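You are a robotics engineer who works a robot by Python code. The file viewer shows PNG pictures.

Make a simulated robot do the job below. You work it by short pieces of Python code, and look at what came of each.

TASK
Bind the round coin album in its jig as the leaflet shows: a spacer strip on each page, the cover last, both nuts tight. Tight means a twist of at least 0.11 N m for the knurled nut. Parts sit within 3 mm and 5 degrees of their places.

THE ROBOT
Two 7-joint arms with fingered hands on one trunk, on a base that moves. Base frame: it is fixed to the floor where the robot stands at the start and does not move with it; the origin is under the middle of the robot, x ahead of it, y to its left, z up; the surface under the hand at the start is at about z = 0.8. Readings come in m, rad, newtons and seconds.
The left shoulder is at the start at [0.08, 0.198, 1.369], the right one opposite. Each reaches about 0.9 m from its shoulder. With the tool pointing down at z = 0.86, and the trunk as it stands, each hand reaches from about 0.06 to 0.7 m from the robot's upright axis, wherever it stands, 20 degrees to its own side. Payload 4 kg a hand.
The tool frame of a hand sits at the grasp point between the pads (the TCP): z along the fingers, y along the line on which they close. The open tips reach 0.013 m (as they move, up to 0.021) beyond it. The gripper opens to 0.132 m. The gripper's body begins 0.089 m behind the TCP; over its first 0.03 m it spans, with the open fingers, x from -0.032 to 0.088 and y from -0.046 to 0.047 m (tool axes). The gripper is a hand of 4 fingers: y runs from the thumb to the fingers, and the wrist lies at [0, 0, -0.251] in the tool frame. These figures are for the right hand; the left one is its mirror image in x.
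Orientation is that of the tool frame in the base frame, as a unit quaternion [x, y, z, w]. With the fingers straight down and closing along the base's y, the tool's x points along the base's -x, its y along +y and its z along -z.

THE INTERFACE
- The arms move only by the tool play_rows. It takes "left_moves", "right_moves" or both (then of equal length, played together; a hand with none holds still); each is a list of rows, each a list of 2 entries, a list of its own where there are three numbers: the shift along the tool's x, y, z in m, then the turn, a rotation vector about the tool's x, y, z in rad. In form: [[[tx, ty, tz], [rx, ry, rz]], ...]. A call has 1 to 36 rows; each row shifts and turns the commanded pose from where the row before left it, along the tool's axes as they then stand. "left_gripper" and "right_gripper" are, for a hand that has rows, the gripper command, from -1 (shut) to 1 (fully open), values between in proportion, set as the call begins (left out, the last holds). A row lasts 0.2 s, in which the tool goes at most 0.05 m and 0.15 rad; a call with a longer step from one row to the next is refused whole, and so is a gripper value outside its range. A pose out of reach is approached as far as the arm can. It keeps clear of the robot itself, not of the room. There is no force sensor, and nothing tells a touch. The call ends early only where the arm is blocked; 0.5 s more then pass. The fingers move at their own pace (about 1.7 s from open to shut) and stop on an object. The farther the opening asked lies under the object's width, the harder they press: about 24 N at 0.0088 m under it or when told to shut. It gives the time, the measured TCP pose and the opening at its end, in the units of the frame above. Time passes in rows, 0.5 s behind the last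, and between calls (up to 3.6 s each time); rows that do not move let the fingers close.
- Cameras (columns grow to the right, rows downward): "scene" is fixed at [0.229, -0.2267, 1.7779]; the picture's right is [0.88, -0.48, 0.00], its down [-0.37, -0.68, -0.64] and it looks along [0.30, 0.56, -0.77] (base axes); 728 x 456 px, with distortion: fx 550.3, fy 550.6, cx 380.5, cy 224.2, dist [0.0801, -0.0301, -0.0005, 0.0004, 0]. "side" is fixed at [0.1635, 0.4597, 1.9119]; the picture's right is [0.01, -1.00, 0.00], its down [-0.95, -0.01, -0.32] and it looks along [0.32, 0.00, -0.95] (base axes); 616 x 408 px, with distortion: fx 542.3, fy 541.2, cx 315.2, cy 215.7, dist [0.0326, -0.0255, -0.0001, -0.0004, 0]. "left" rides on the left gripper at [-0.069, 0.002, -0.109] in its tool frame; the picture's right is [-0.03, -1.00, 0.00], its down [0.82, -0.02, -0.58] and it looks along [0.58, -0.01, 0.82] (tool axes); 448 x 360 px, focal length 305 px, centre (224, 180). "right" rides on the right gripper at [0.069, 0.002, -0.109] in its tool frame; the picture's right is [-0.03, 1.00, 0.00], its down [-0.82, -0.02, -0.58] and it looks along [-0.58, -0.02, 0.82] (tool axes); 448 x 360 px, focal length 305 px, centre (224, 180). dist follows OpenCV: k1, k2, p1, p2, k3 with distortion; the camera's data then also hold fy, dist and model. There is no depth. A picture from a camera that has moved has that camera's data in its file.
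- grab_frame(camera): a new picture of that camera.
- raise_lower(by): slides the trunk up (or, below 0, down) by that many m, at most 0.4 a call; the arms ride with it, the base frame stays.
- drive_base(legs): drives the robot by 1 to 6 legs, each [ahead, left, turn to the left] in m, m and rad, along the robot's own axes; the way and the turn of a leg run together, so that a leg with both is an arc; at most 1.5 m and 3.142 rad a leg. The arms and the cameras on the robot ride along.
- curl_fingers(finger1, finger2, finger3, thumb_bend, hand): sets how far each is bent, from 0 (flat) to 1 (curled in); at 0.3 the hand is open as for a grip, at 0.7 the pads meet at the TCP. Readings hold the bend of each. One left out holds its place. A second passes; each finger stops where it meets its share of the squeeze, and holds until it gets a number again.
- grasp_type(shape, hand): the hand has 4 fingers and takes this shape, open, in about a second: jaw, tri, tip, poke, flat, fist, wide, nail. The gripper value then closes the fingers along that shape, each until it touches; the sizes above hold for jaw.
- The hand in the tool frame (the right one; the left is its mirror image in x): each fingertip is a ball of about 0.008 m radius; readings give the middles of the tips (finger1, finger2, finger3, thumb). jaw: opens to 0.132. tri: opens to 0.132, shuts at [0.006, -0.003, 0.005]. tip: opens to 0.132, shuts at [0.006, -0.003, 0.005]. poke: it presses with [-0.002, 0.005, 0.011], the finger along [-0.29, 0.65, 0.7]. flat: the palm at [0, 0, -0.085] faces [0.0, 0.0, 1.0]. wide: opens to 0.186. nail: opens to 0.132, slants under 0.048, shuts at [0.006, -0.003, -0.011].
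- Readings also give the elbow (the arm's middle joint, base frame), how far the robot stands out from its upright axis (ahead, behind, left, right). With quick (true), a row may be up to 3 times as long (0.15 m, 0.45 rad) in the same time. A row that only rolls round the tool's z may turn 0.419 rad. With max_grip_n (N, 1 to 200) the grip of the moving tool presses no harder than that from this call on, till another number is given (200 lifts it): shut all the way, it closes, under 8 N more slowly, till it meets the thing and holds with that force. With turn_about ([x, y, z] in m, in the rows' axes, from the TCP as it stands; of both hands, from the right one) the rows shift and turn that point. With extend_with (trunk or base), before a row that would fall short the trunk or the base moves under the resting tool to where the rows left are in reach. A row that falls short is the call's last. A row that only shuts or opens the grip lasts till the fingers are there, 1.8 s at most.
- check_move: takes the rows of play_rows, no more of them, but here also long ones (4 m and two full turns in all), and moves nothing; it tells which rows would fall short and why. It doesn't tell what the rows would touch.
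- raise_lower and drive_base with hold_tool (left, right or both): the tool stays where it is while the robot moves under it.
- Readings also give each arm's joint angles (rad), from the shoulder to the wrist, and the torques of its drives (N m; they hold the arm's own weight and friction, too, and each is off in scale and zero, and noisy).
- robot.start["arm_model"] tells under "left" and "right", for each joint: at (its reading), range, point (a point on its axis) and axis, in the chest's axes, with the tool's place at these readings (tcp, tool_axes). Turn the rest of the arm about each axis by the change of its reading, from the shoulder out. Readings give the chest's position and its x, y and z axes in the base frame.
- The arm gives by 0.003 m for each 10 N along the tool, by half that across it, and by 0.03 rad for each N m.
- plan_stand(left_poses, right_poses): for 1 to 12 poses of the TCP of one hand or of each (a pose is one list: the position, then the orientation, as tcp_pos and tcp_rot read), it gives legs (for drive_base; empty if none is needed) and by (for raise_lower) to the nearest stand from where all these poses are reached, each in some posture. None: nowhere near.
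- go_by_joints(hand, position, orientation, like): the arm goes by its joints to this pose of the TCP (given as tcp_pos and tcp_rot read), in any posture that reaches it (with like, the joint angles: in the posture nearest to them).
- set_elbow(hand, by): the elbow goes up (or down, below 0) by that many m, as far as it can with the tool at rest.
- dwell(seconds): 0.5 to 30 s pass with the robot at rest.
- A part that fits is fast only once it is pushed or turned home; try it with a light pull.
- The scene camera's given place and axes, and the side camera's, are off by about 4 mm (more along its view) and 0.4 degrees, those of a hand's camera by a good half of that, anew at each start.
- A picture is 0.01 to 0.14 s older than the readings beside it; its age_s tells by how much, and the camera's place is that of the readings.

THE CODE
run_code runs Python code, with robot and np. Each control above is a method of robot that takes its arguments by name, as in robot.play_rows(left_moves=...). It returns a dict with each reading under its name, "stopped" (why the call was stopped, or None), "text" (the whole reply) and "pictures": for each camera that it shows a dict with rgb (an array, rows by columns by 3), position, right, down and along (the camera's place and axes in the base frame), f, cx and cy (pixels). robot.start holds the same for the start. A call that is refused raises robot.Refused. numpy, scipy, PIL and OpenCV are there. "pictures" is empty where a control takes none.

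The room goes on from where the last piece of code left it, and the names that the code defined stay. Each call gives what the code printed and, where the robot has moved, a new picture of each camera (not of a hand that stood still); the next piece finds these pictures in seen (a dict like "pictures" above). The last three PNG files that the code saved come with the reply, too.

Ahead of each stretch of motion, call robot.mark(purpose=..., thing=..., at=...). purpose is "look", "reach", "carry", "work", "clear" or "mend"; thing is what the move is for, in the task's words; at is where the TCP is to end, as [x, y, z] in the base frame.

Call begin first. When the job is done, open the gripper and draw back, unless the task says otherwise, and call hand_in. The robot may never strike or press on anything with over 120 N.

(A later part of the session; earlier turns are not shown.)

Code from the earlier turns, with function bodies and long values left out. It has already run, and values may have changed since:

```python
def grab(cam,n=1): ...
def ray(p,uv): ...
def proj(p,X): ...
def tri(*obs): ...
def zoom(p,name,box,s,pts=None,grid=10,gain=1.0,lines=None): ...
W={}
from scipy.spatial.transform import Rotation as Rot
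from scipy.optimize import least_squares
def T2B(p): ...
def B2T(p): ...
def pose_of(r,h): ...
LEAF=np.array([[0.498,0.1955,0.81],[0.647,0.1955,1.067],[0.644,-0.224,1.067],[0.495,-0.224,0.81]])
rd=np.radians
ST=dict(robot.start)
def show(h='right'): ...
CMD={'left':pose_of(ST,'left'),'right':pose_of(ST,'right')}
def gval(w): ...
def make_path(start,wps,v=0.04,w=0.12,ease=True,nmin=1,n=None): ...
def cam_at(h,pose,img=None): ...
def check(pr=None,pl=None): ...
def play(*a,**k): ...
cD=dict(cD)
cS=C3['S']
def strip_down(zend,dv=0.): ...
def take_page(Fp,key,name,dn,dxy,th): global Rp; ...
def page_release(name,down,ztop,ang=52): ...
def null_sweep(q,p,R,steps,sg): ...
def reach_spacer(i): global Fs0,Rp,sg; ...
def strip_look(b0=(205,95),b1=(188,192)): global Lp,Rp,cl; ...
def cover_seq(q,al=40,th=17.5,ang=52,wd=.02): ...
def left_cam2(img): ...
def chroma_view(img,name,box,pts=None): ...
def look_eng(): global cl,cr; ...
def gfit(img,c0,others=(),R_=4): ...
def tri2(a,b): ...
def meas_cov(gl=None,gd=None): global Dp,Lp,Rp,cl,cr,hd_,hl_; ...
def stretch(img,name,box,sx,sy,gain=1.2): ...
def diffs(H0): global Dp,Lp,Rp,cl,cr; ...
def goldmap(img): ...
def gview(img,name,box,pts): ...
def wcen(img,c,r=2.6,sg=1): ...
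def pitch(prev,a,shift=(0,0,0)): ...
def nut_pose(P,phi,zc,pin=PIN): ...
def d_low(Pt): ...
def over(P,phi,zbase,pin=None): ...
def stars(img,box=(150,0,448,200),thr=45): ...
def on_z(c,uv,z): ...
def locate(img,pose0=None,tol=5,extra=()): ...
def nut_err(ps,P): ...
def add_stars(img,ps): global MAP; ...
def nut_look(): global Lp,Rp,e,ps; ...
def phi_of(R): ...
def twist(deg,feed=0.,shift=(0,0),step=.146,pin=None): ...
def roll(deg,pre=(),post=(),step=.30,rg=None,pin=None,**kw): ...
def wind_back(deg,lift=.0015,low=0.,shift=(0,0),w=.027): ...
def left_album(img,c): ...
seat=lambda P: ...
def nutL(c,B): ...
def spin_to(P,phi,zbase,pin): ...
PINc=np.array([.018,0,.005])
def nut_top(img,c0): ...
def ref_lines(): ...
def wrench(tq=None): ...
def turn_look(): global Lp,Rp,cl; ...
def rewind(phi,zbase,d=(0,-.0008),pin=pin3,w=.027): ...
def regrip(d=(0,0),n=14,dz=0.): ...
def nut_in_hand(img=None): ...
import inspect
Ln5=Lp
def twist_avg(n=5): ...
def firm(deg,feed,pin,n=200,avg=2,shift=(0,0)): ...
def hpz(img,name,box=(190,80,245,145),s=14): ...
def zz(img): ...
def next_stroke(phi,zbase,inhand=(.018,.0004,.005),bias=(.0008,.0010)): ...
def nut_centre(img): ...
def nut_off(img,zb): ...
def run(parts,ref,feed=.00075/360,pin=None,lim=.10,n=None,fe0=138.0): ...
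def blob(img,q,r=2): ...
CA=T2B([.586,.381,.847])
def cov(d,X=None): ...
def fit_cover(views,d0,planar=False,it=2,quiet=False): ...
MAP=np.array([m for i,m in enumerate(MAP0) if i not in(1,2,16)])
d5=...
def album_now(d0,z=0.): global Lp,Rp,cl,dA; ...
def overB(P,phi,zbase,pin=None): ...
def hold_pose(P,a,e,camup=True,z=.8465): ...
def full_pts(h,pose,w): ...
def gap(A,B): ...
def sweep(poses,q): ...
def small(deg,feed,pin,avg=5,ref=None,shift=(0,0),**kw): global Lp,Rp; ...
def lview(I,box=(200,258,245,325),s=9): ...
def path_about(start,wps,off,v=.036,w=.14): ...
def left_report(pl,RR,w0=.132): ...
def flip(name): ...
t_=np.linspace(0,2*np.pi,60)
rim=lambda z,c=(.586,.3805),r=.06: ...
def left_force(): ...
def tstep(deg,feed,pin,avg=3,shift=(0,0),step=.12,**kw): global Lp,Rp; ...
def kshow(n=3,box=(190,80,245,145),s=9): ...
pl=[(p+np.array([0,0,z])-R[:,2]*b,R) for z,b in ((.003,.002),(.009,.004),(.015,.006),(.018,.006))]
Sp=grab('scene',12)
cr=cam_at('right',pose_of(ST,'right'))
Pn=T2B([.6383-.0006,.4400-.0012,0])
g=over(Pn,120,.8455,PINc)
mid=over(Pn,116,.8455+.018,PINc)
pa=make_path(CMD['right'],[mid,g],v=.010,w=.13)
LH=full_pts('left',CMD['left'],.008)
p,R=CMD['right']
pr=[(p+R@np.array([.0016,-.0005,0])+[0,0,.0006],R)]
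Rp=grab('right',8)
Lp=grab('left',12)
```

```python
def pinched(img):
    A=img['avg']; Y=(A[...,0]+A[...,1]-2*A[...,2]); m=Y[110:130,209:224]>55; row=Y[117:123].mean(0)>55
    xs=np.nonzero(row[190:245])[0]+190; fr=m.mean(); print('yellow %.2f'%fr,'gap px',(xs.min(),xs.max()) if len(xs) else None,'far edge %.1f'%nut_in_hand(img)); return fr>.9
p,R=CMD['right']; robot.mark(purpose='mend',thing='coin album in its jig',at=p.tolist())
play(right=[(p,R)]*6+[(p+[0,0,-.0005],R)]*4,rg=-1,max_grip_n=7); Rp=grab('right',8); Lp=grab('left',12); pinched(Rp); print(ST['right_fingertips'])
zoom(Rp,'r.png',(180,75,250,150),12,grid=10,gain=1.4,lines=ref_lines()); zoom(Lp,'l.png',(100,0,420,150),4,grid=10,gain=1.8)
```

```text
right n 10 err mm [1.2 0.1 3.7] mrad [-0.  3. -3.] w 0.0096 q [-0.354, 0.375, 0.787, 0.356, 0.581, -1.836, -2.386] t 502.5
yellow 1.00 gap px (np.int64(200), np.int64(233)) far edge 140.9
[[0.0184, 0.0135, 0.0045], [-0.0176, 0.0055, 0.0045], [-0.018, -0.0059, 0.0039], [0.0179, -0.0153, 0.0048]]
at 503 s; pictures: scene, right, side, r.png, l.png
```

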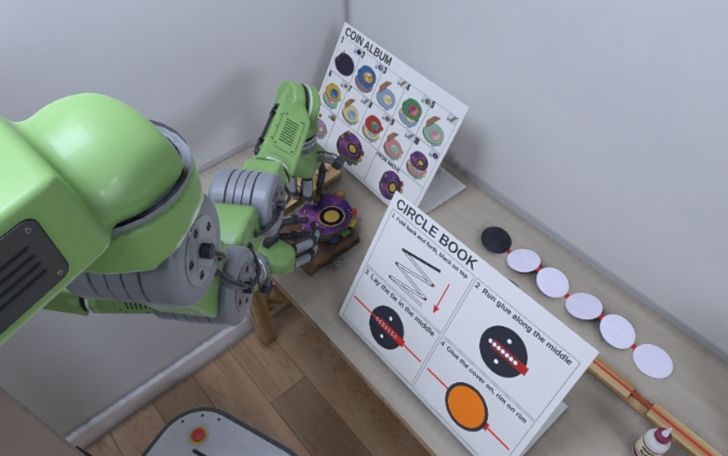

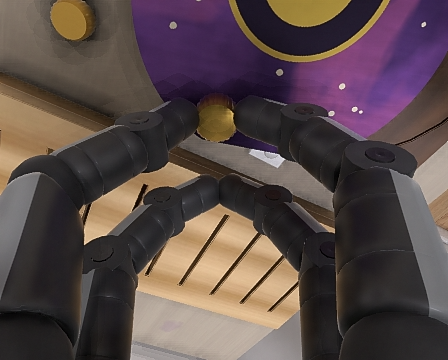

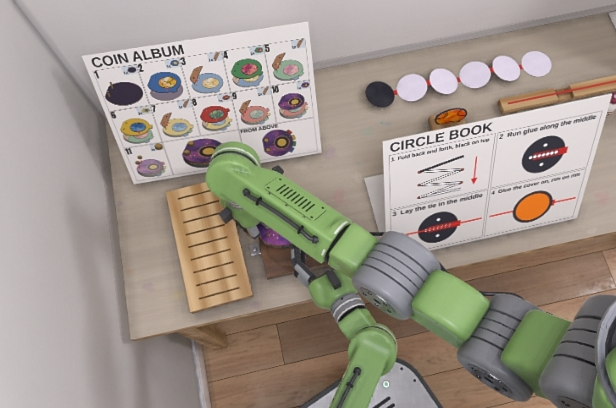

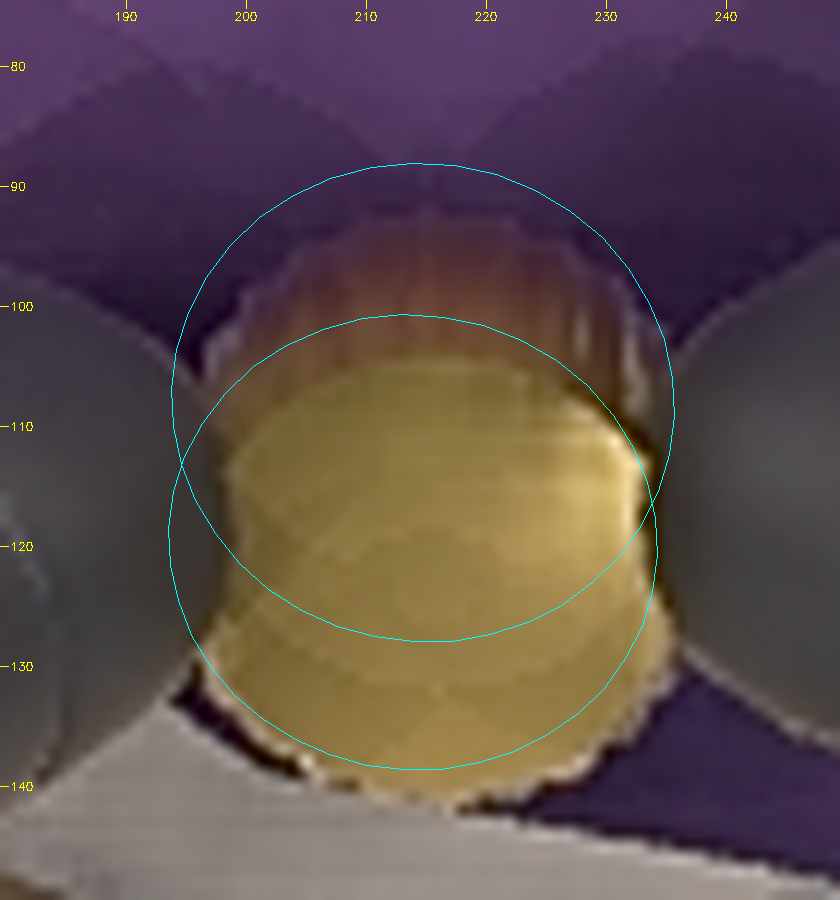

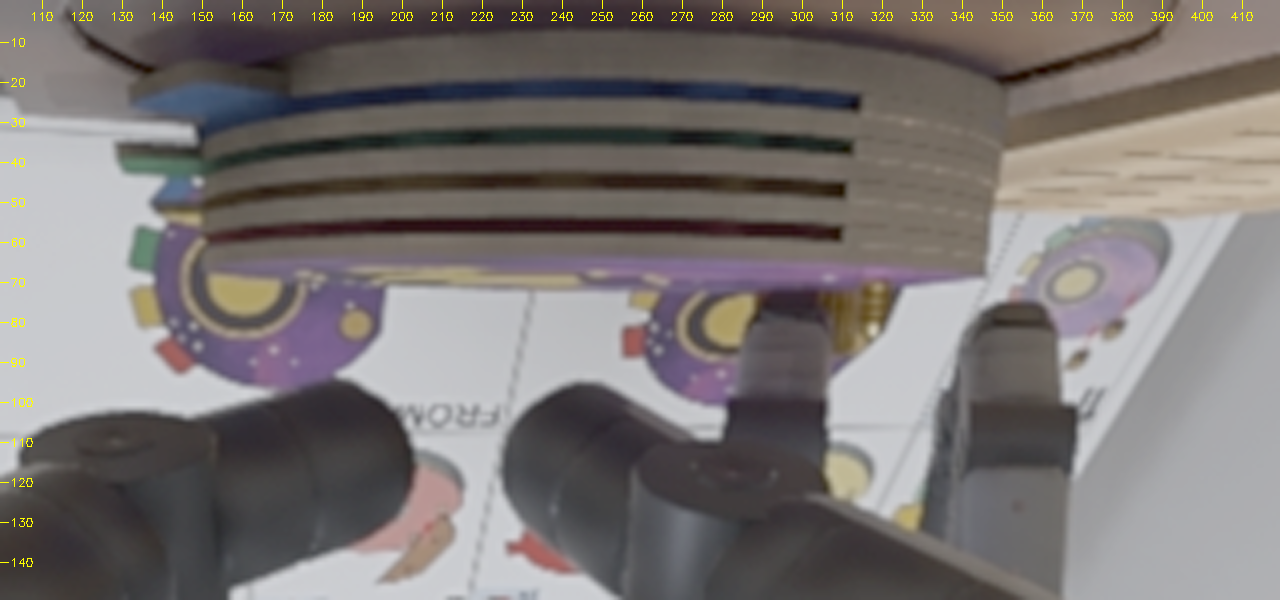

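```python
def cover_by_right(z=.849,guess=None):
    cr=cam_at('right',pose_of(ST,'right')); S=np.array([B2T(on_z(cr,q,z))[:2] for q in stars(Rp)]); M=B2T(MAP)[:,:2]; N0=np.array([.6105,.4195])
    p,R=pose_of(ST,'right'); nut=B2T(p+R@PINc)[:2] if guess is None else np.array(guess); best=None
    for a in np.radians(np.arange(-10,26,1.)):
        Q=nut+(M-N0)@np.array([[np.cos(a),np.sin(a)],[-np.sin(a),np.cos(a)]]); D=np.linalg.norm(S[:,None]-Q[None],axis=2); sc=np.minimum(D.min(1),.004).sum()
        if best is None or sc<best[0]: best=(sc,a,D)
    _,a,D=best; i=np.nonzero(D.min(1)<.0035)[0]; j=D.argmin(1)[i]
    f=lambda x:(x[:2]+(M[j]-N0)@np.array([[np.cos(x[2]),np.sin(x[2])],[-np.sin(x[2]),np.cos(x[2])]])*x[3]-S[i]).ravel()
    s=least_squares(f,[*nut,a,1.]); print(len(i),'stars: far post',np.round(s.x[:2],4),'yaw %.1f (straight is 3)'%np.degrees(s.x[2]),'scale %.3f'%s.x[3],'res mm %.2f'%(1e3*np.sqrt((s.fun**2).mean())),'pinch at',np.round(B2T(p+R@PINc)[:2],4)); return s.x
cover_by_right(.8505)
pa=twist(15.5,0,shift=(-.0225,-.014),step=.03,pin=np.array([.0175,-.0006,.005]))
print('gap to left',min(gap(full_pts('right',x,.012),LH) for x in pa))
robot.mark(purpose='mend',thing='coin album in its jig',at=pa[-1][0].tolist()); play(right=pa); Rp=grab('right',8); Lp=grab('left',12); pinched(Rp); cover_by_right(.8505)
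zoom(Rp,'r.png',(0,0,448,200),3,grid=20,gain=1.5); zoom(Lp,'l.png',(100,0,420,150),4,grid=10,gain=1.8)
```

```text
6 stars: far post [0.6385 0.4388] yaw 20.6 (straight is 3) scale 0.991 res mm 0.12 pinch at [0.6401 0.4378]
gap to left 0.024693274745180814
right n 10 err mm [0.3 1.7 3.6] mrad [-1.  1. -4.] w 0.0092 q [-0.361, 0.237, 0.929, 0.372, 0.592, -1.862, -2.096] t 505.0
yellow 1.00 gap px (np.int64(198), np.int64(234)) far edge 141.9
6 stars: far post [0.6152 0.4272] yaw 5.7 (straight is 3) scale 0.994 res mm 0.11 pinch at [0.6164 0.4254]
at 505 s; pictures: scene, right, side, r.png, l.png
```

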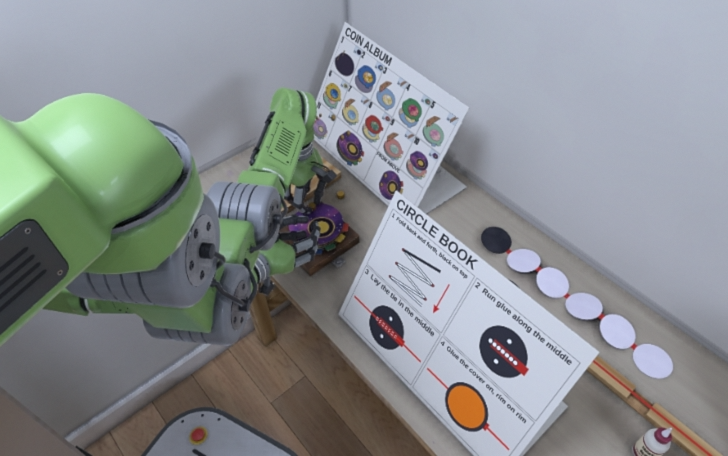

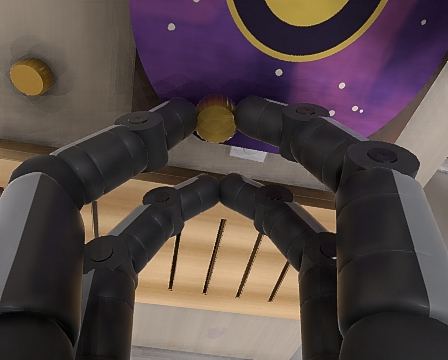

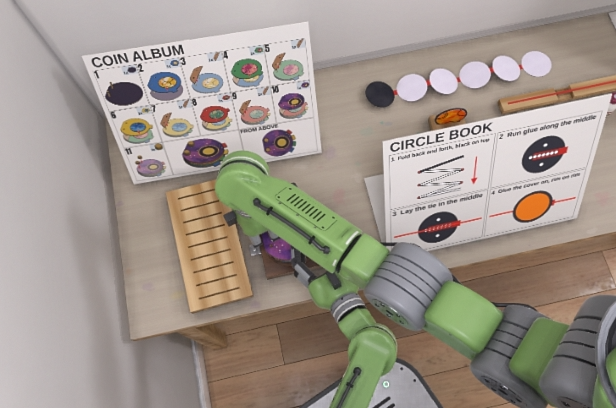

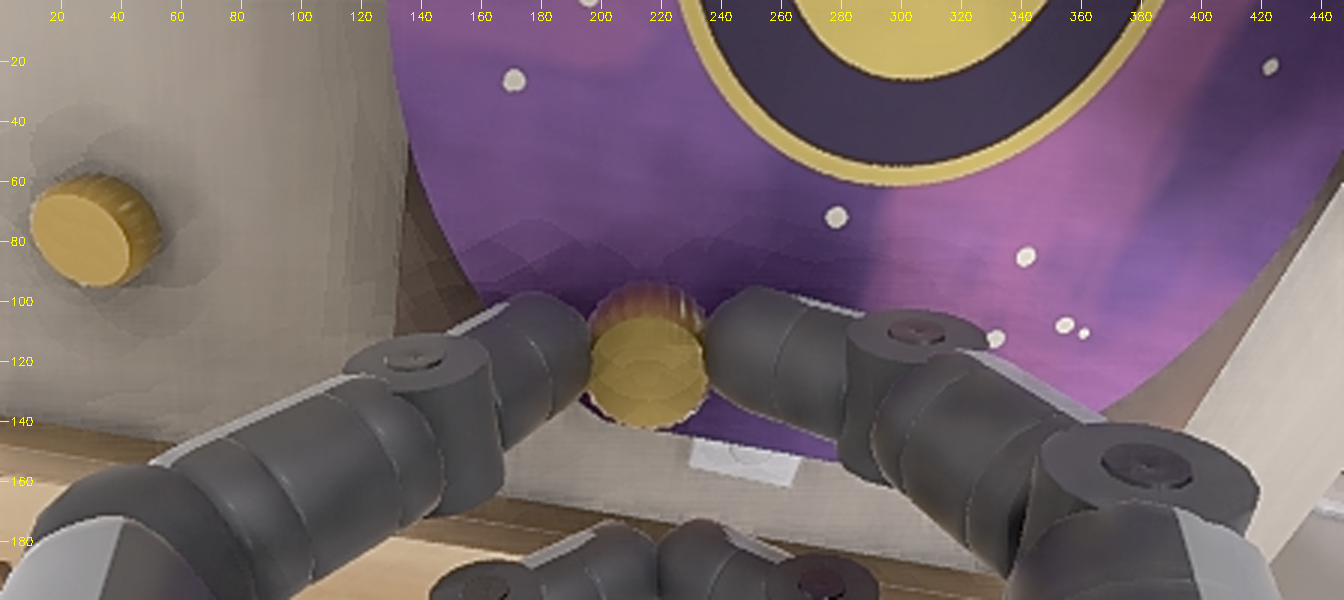

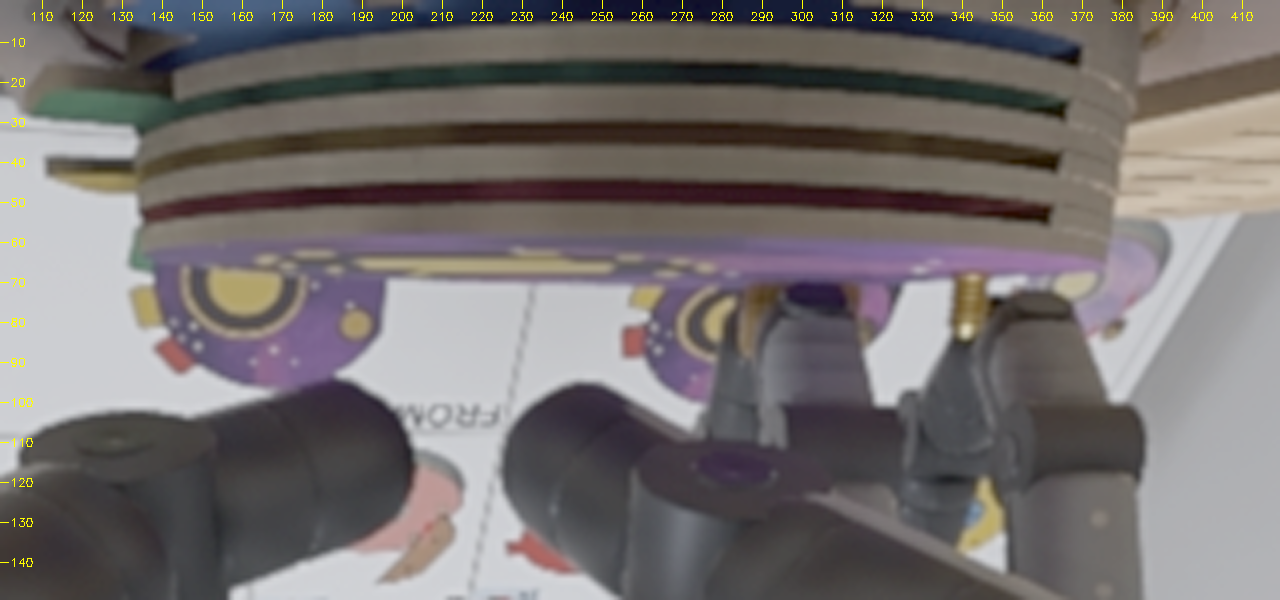

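```python
pa=twist(2.7,.0005,shift=(-.0064,-.0056),step=.012,pin=np.array([.0172,-.0006,.005])); pa+=[(pa[-1][0]+[0,0,-z],pa[-1][1]) for z in(.0012,.0025)]
print('gap to left',min(gap(full_pts('right',x,.012),LH) for x in pa))
robot.mark(purpose='mend',thing='coin album in its jig',at=pa[-1][0].tolist()); play(right=pa); Rp=grab('right',8); Lp=grab('left',12); Sp=grab('scene',12); pinched(Rp); cover_by_right(.847); print(np.round(wrench(),2),ST['right_joint torques'])
zoom(Rp,'r.png',(0,0,448,200),3,grid=20,gain=1.5); zoom(Lp,'l.png',(100,0,420,150),4,grid=10,gain=1.8); zoom(Sp,'s.png',(270,185,370,285),9,grid=10,gain=1.4)
```

```text
gap to left 0.018000870563106154
right n 6 err mm [0.5 1.7 4. ] mrad [-1.  1.  3.] w 0.0051 q [-0.361, 0.19, 0.967, 0.382, 0.593, -1.869, -2.051] t 506.7
code247:7: RuntimeWarning: invalid value encountered in scalar divide
  A=(img or Rp)['avg']; Y=(A[...,0]+A[...,1]-2*A[...,2])[:,211:220].mean(1); g=np.gradient(Y); i=128+np.argmin(g[128:152]); w=np.clip(-g[i-2:i+3],0,None); return float((w*np.arange(i-2,i+3)).sum()/w.sum())
yellow 0.00 gap px None far edge nan
2 stars: far post [0.6061 0.4189] yaw -2.8 (straight is 3) scale 0.942 res mm 1.15 pinch at [0.6104 0.4199]
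[-0.36 -0.33 -0.02] [0.35, 18.6, 13.2, 9.5, -0.04, 0.03, 0.04]
at 509 s; pictures: scene, right, side, r.png, l.png, s.png
```

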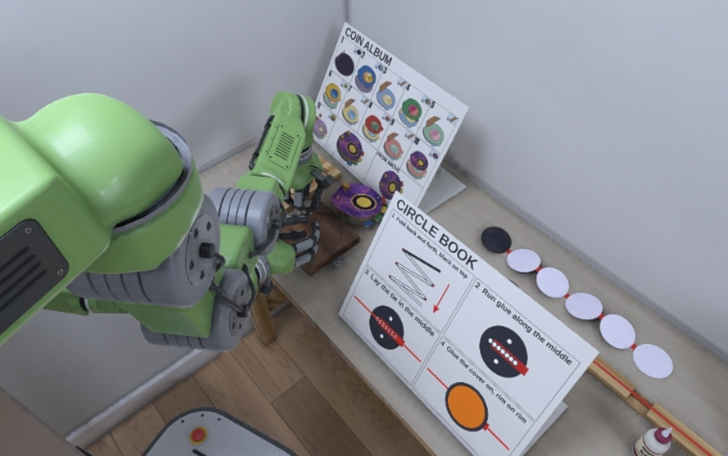

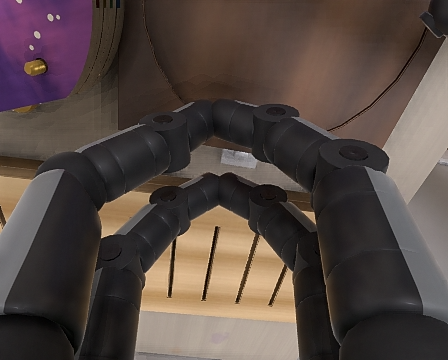

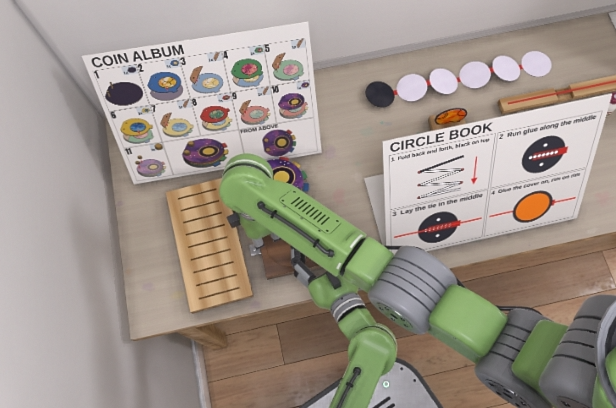

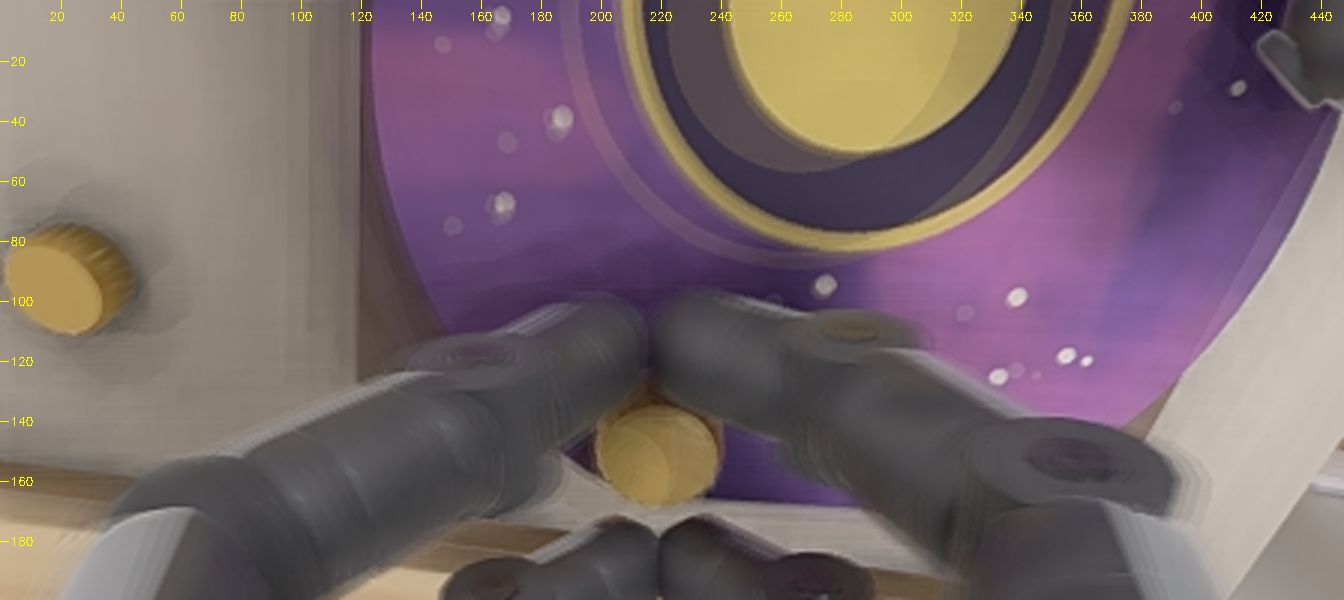

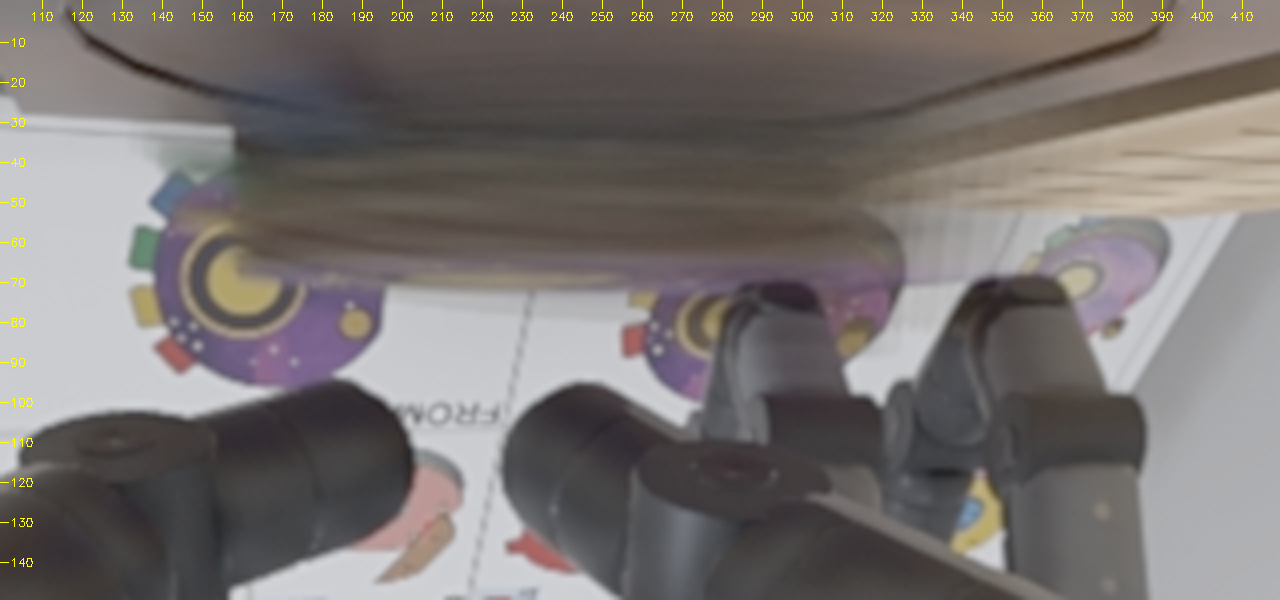

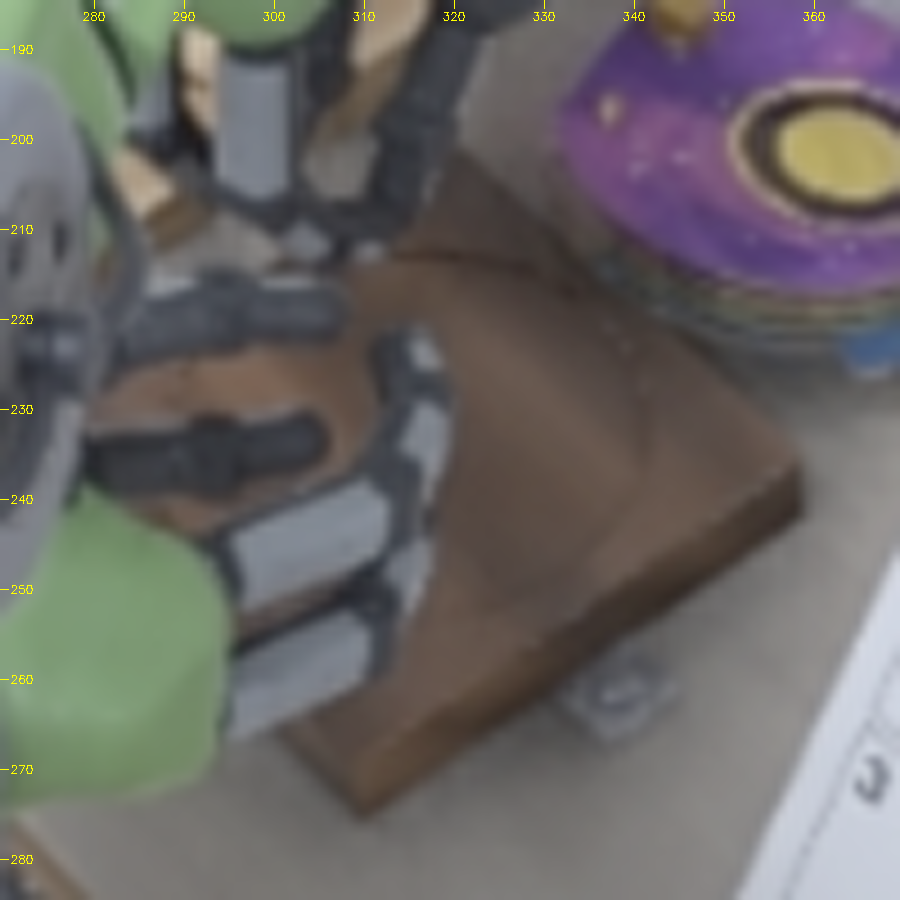

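```python
Rp=grab('right',10); Lp=grab('left',12); Dp=grab('side',12); Sp=grab('scene',16)
zoom(Sp,'s.png',(300,140,430,260),8,grid=10,gain=1.3); zoom(Dp,'d.png',(230,110,350,230),8,grid=10,gain=1.2); zoom(Lp,'l.png',(100,0,420,150),4,grid=10,gain=1.8)
```

```text
at 509 s; pictures: s.png, d.png, l.png
```

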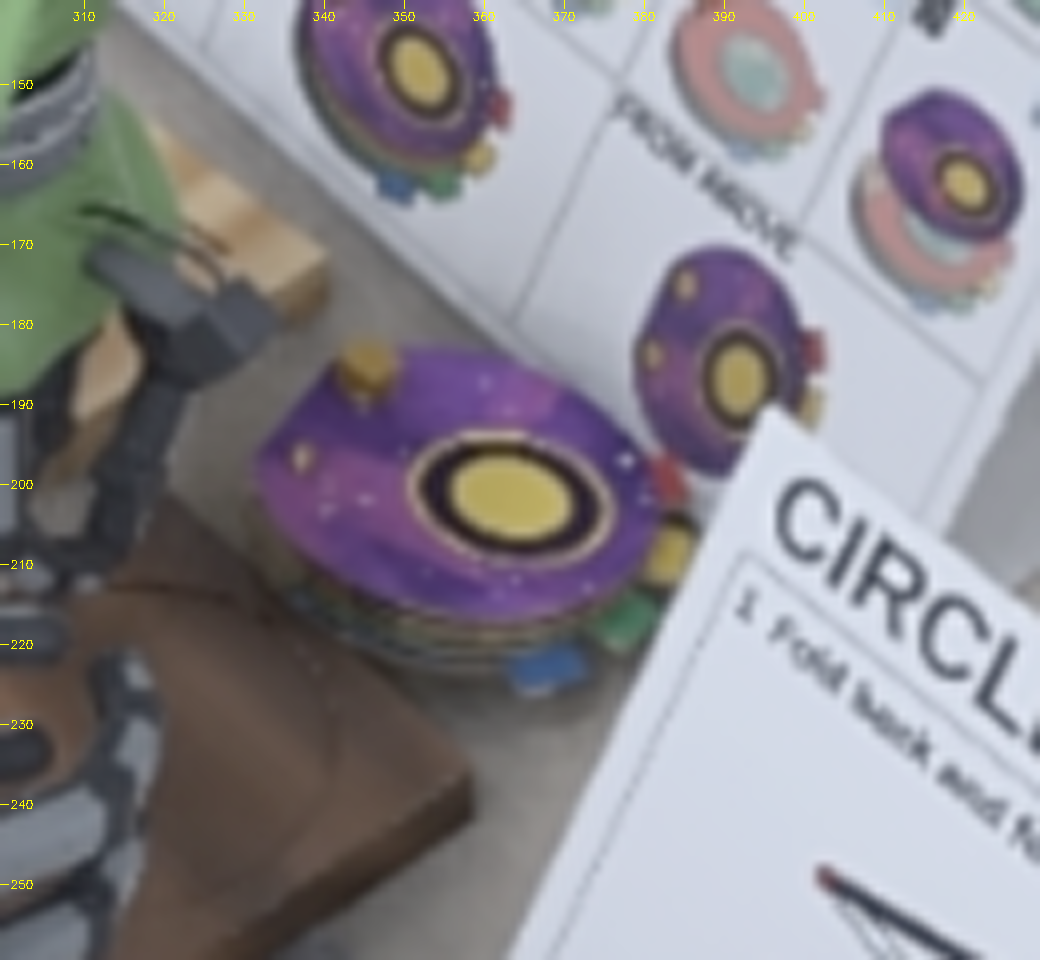

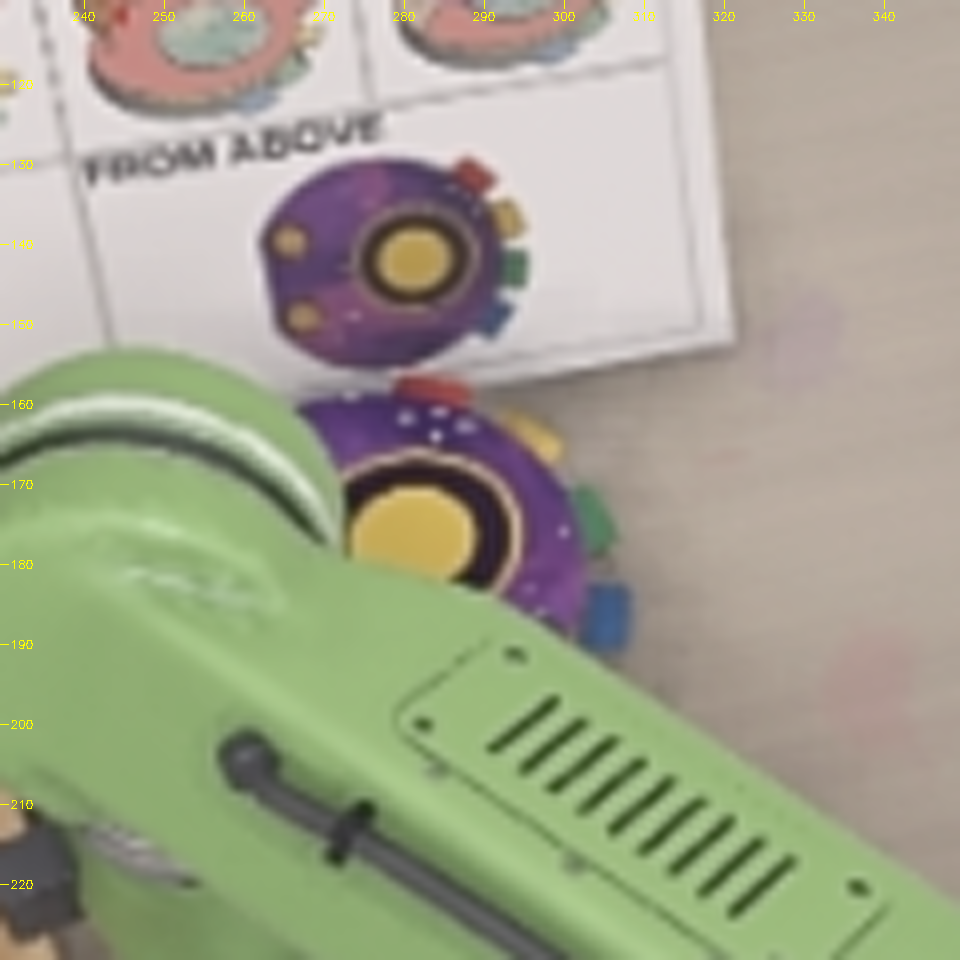

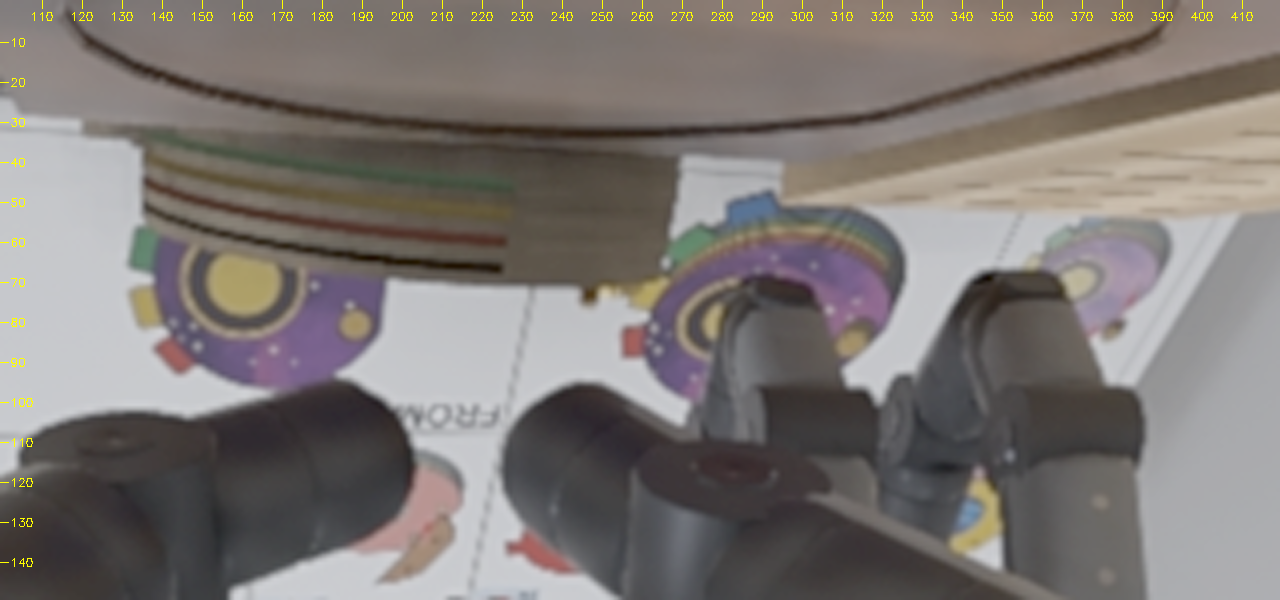

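```python
cr=cam_at('right',pose_of(ST,'right')); cL=cam_at('left',pose_of(ST,'left'))
zoom(Rp,'r.png',(0,0,160,140),7,grid=10,gain=1.6); print(np.round(stars(Rp),1))
print('ring centre',np.round(B2T(tri([(cS,(363.3,201.2)),(cD,(281.2,176.6))])[0] if False else np.zeros(3)),4))
def tri_(vs):
    A=np.zeros((3,3));b=np.zeros(3)
    for c,q in vs:
        o,v=ray(c,q); v=v/np.linalg.norm(v); M=np.eye(3)-np.outer(v,v); A+=M;b+=M@o
    X=np.linalg.solve(A,b); return X,[np.round(proj(c,[X])[0]-q,1) for c,q in vs]
for nm,vs in dict(ring=[(cS,(363.3,201.2)),(cD,(281.2,176.6))],post=[(cS,(337.2,196.3)),(cr,(33,69)),(cL,(247,75))],star=[(cS,(377.8,197)),(cD,(287.6,162.7))]).items():
    X,e=tri_(vs); print(nm,np.round(B2T(X),4),e)
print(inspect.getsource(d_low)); print(np.round(LEAF,3)); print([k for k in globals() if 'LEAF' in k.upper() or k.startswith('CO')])
```

```text
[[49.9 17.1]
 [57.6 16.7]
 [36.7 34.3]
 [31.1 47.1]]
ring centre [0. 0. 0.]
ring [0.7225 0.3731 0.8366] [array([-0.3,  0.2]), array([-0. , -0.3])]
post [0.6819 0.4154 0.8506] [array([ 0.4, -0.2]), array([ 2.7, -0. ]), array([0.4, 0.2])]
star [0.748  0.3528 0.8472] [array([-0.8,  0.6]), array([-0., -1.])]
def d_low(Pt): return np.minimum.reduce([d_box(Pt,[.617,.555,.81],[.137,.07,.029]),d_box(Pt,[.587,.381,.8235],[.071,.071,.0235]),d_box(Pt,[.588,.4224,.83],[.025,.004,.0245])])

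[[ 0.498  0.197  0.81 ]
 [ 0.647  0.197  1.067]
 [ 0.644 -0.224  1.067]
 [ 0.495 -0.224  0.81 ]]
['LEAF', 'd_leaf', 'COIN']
at 509 s; pictures: r.png
```

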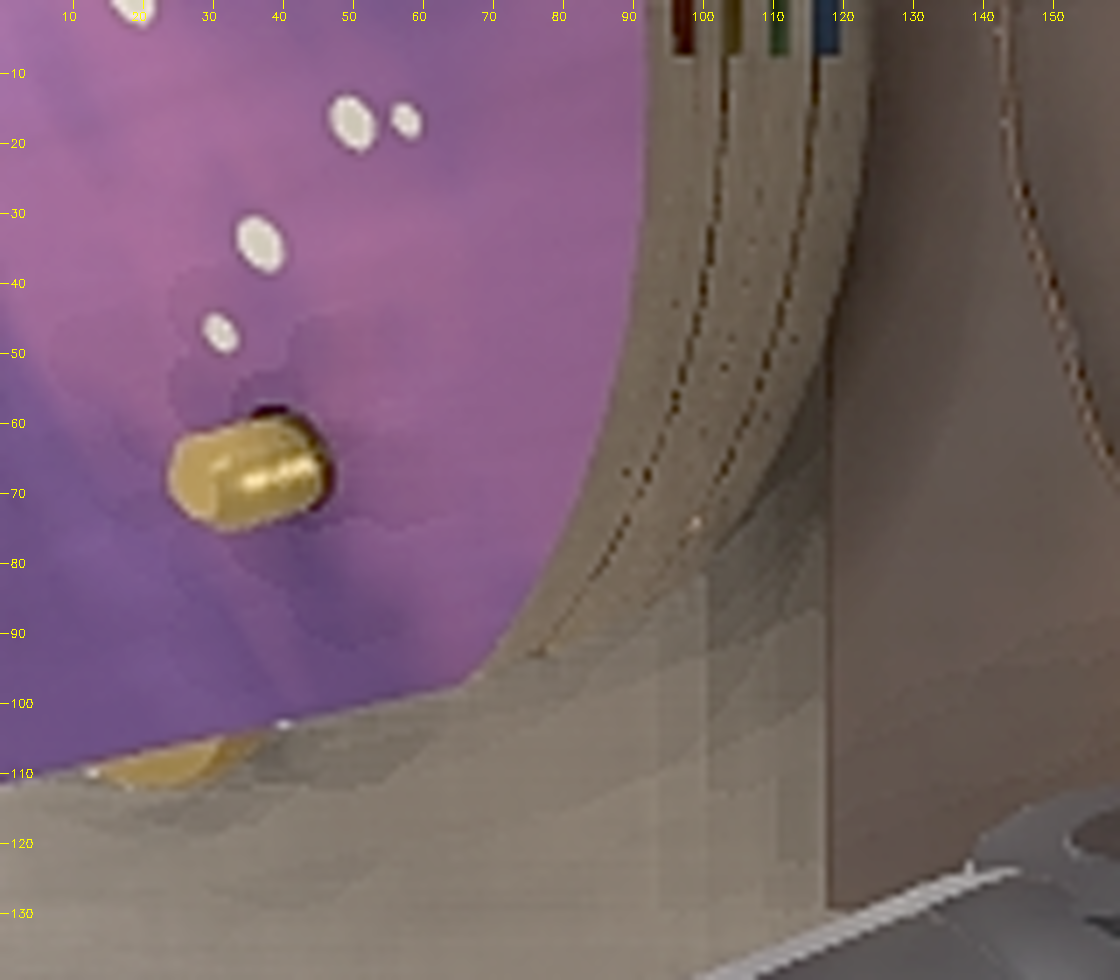

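```python
c5=left_cam2(Ln5); rc=on_z(c5,(175.6,312.9),.847); Rm=Rot.from_rotvec(T2B(d5[3:])).as_matrix(); RING=CA+Rm.T@(rc-CA-T2B(d5[:3])); print('ring in map',np.round(B2T(RING),4))
Mp=lambda u,v,h=0:T2B([u,v,.847+h])
OB=[(cr,Mp(.5676,.4157),(31.1,47.1),1.5),(cr,Mp(.5621,.4125),(36.7,34.3),1.5),(cr,Mp(.553,.4092),(49.9,17.1),1.5),(cr,Mp(.5498,.4101),(57.6,16.7),1.5),
    (cr,Mp(.5672,.4222,.0075),(27.5,68.5),2),(cS,RING,(363.3,201.2),.4),(cD,RING,(281.2,176.6),.4),(cS,Mp(.6105,.4195,.012),(345.4,185.2),.5),(cS,Mp(.5672,.4222,.005),(337.2,196.3),.6),(cL,Mp(.5672,.4222,.0075),(247,75),1)]
def fitOB(OB,d0):
    s=least_squares(lambda d:np.concatenate([(proj(c,cov(d,X))[0]-q)/sg for c,X,q,sg in OB]),d0,x_scale=[.001]*3+[.02]*3,loss='soft_l1'); print('shift',np.round(s.x[:3],4),'rot deg',np.round(np.degrees(s.x[3:]),1),np.round(s.fun,1)); return s.x
dF=fitOB(OB,[.13,0,-.01,0,.2,.4])
ALB=T2B([.586,.381,.847])
def alb_lines(d):
    a0=rd(-3); M=lambda x,y,z:ALB+T2B([x*np.cos(a0)-y*np.sin(a0),x*np.sin(a0)+y*np.cos(a0),z])
    L=[cov(d,np.array([M(.06*np.cos(a),min(.06*np.sin(a),.052),z) for a in t_])) for z in(0,-.0255)]
    L.append(cov(d,np.array([RING+T2B([.0275*np.cos(a),.0275*np.sin(a),0]) for a in t_]))); return L
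zoom(Sp,'s.png',(315,165,405,235),11,grid=10,gain=1.3,lines=[proj(cS,x) for x in alb_lines(dF)],pts=proj(cS,cov(dF)))
zoom(Dp,'d.png',(245,140,325,210),11,grid=10,gain=1.2,lines=[proj(cD,x) for x in alb_lines(dF)],pts=proj(cD,cov(dF)))
zoom(Rp,'r.png',(0,0,160,140),6,grid=10,gain=1.6,lines=[np.clip(proj(cr,x),-500,900) for x in alb_lines(dF)[:2]])
for x in alb_lines(dF)[:2]: x=B2T(x); print(np.round(x.min(0),4),np.round(x.max(0),4))
print({k:np.round(v,3).tolist() for k,v in W.items()} if isinstance(W,dict) else W)
```

```text
reg2 [-0.13 -0.12] 4
ring in map [0.5854 0.3651 0.847 ]
shift [ 0.1312  0.0068 -0.0114] rot deg [ 1.1 16.2 28.8] [ 1.5 -0.1  0.8  0.  -0.4  0.2 -0.5  0.4  0.8 -0.1  0.5  0.9 -0.8 -1.5  1.2 -0.2  1.5  0.  -0.5  1.1]
[0.6594 0.3279 0.819 ] [0.7749 0.4472 0.8522]
[0.6525 0.3266 0.7945] [0.7679 0.4459 0.8277]
{'jig_farleft': [0.526, 0.59, 0.835], 'jig_farright': [0.558, 0.457, 0.831], 'jig_nearright': [0.423, 0.425, 0.825], 'jig_nearleft': [0.39, 0.557, 0.834], 'postfar_top': [0.487, 0.553, 0.858], 'postnear_top': [0.444, 0.543, 0.859], 'postfar_b': [0.486, 0.553, 0.836], 'postnear_b': [0.445, 0.544, 0.834], 'nut': [0.582, 0.604, 0.817], 'rack_nl': [0.321, 0.707, 0.83], 'rack_nr': [0.357, 0.585, 0.83], 'rack_fr': [0.61, 0.658, 0.833], 'sp1_l': [0.34, 0.701, 0.845], 'sp1_r': [0.371, 0.603, 0.841], 'sp2_l': [0.367, 0.709, 0.845], 'sp2_r': [0.398, 0.612, 0.841], 'sp3_l': [0.393, 0.719, 0.845], 'sp3_r': [0.424, 0.619, 0.84], 'sp4_l': [0.42, 0.724, 0.846], 'sp4_r': [0.451, 0.627, 0.841], 'green_c': [0.459, 0.681, 0.888], 'green_tabl': [0.455, 0.677, 0.942], 'green_tabr': [0.461, 0.658, 0.938], 'red_tab': [0.469, 0.738, 0.924], 'blue_tabl': [0.519, 0.665, 0.932], 'blue_tabr': [0.524, 0.649, 0.923], 'ca_tl': [0.745, 0.882, 1.074], 'ca_tr': [0.826, 0.477, 1.07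], 'cb_tl': [0.581, 0.346, 1.067], 'cb_bl': [0.436, 0.31, 0.81], 'table_nl': [0.264, 0.831, 0.791], 'cb_tr': [0.676, -0.052, 1.055], 'link5': [0.907, -0.02, 0.808], 'link4': [0.891, 0.054, 0.821], 'link3': [0.875, 0.127, 0.804], 'link2': [0.858, 0.201, 0.817], 'link1': [0.841, 0.276, 0.802], 'disc6': [0.918, -0.059, 0.805], 'disc5': [0.9, 0.017, 0.812], 'tie_end': [0.802, 0.025, 0.822], 'frame_tr': [0.66, -0.054, 1.039], 'dot_top': [0.612, 0.035, 0.998], 'glue_tip': [0.777, -0.172, 0.921]}
at 509 s; pictures: s.png, d.png, r.png
```

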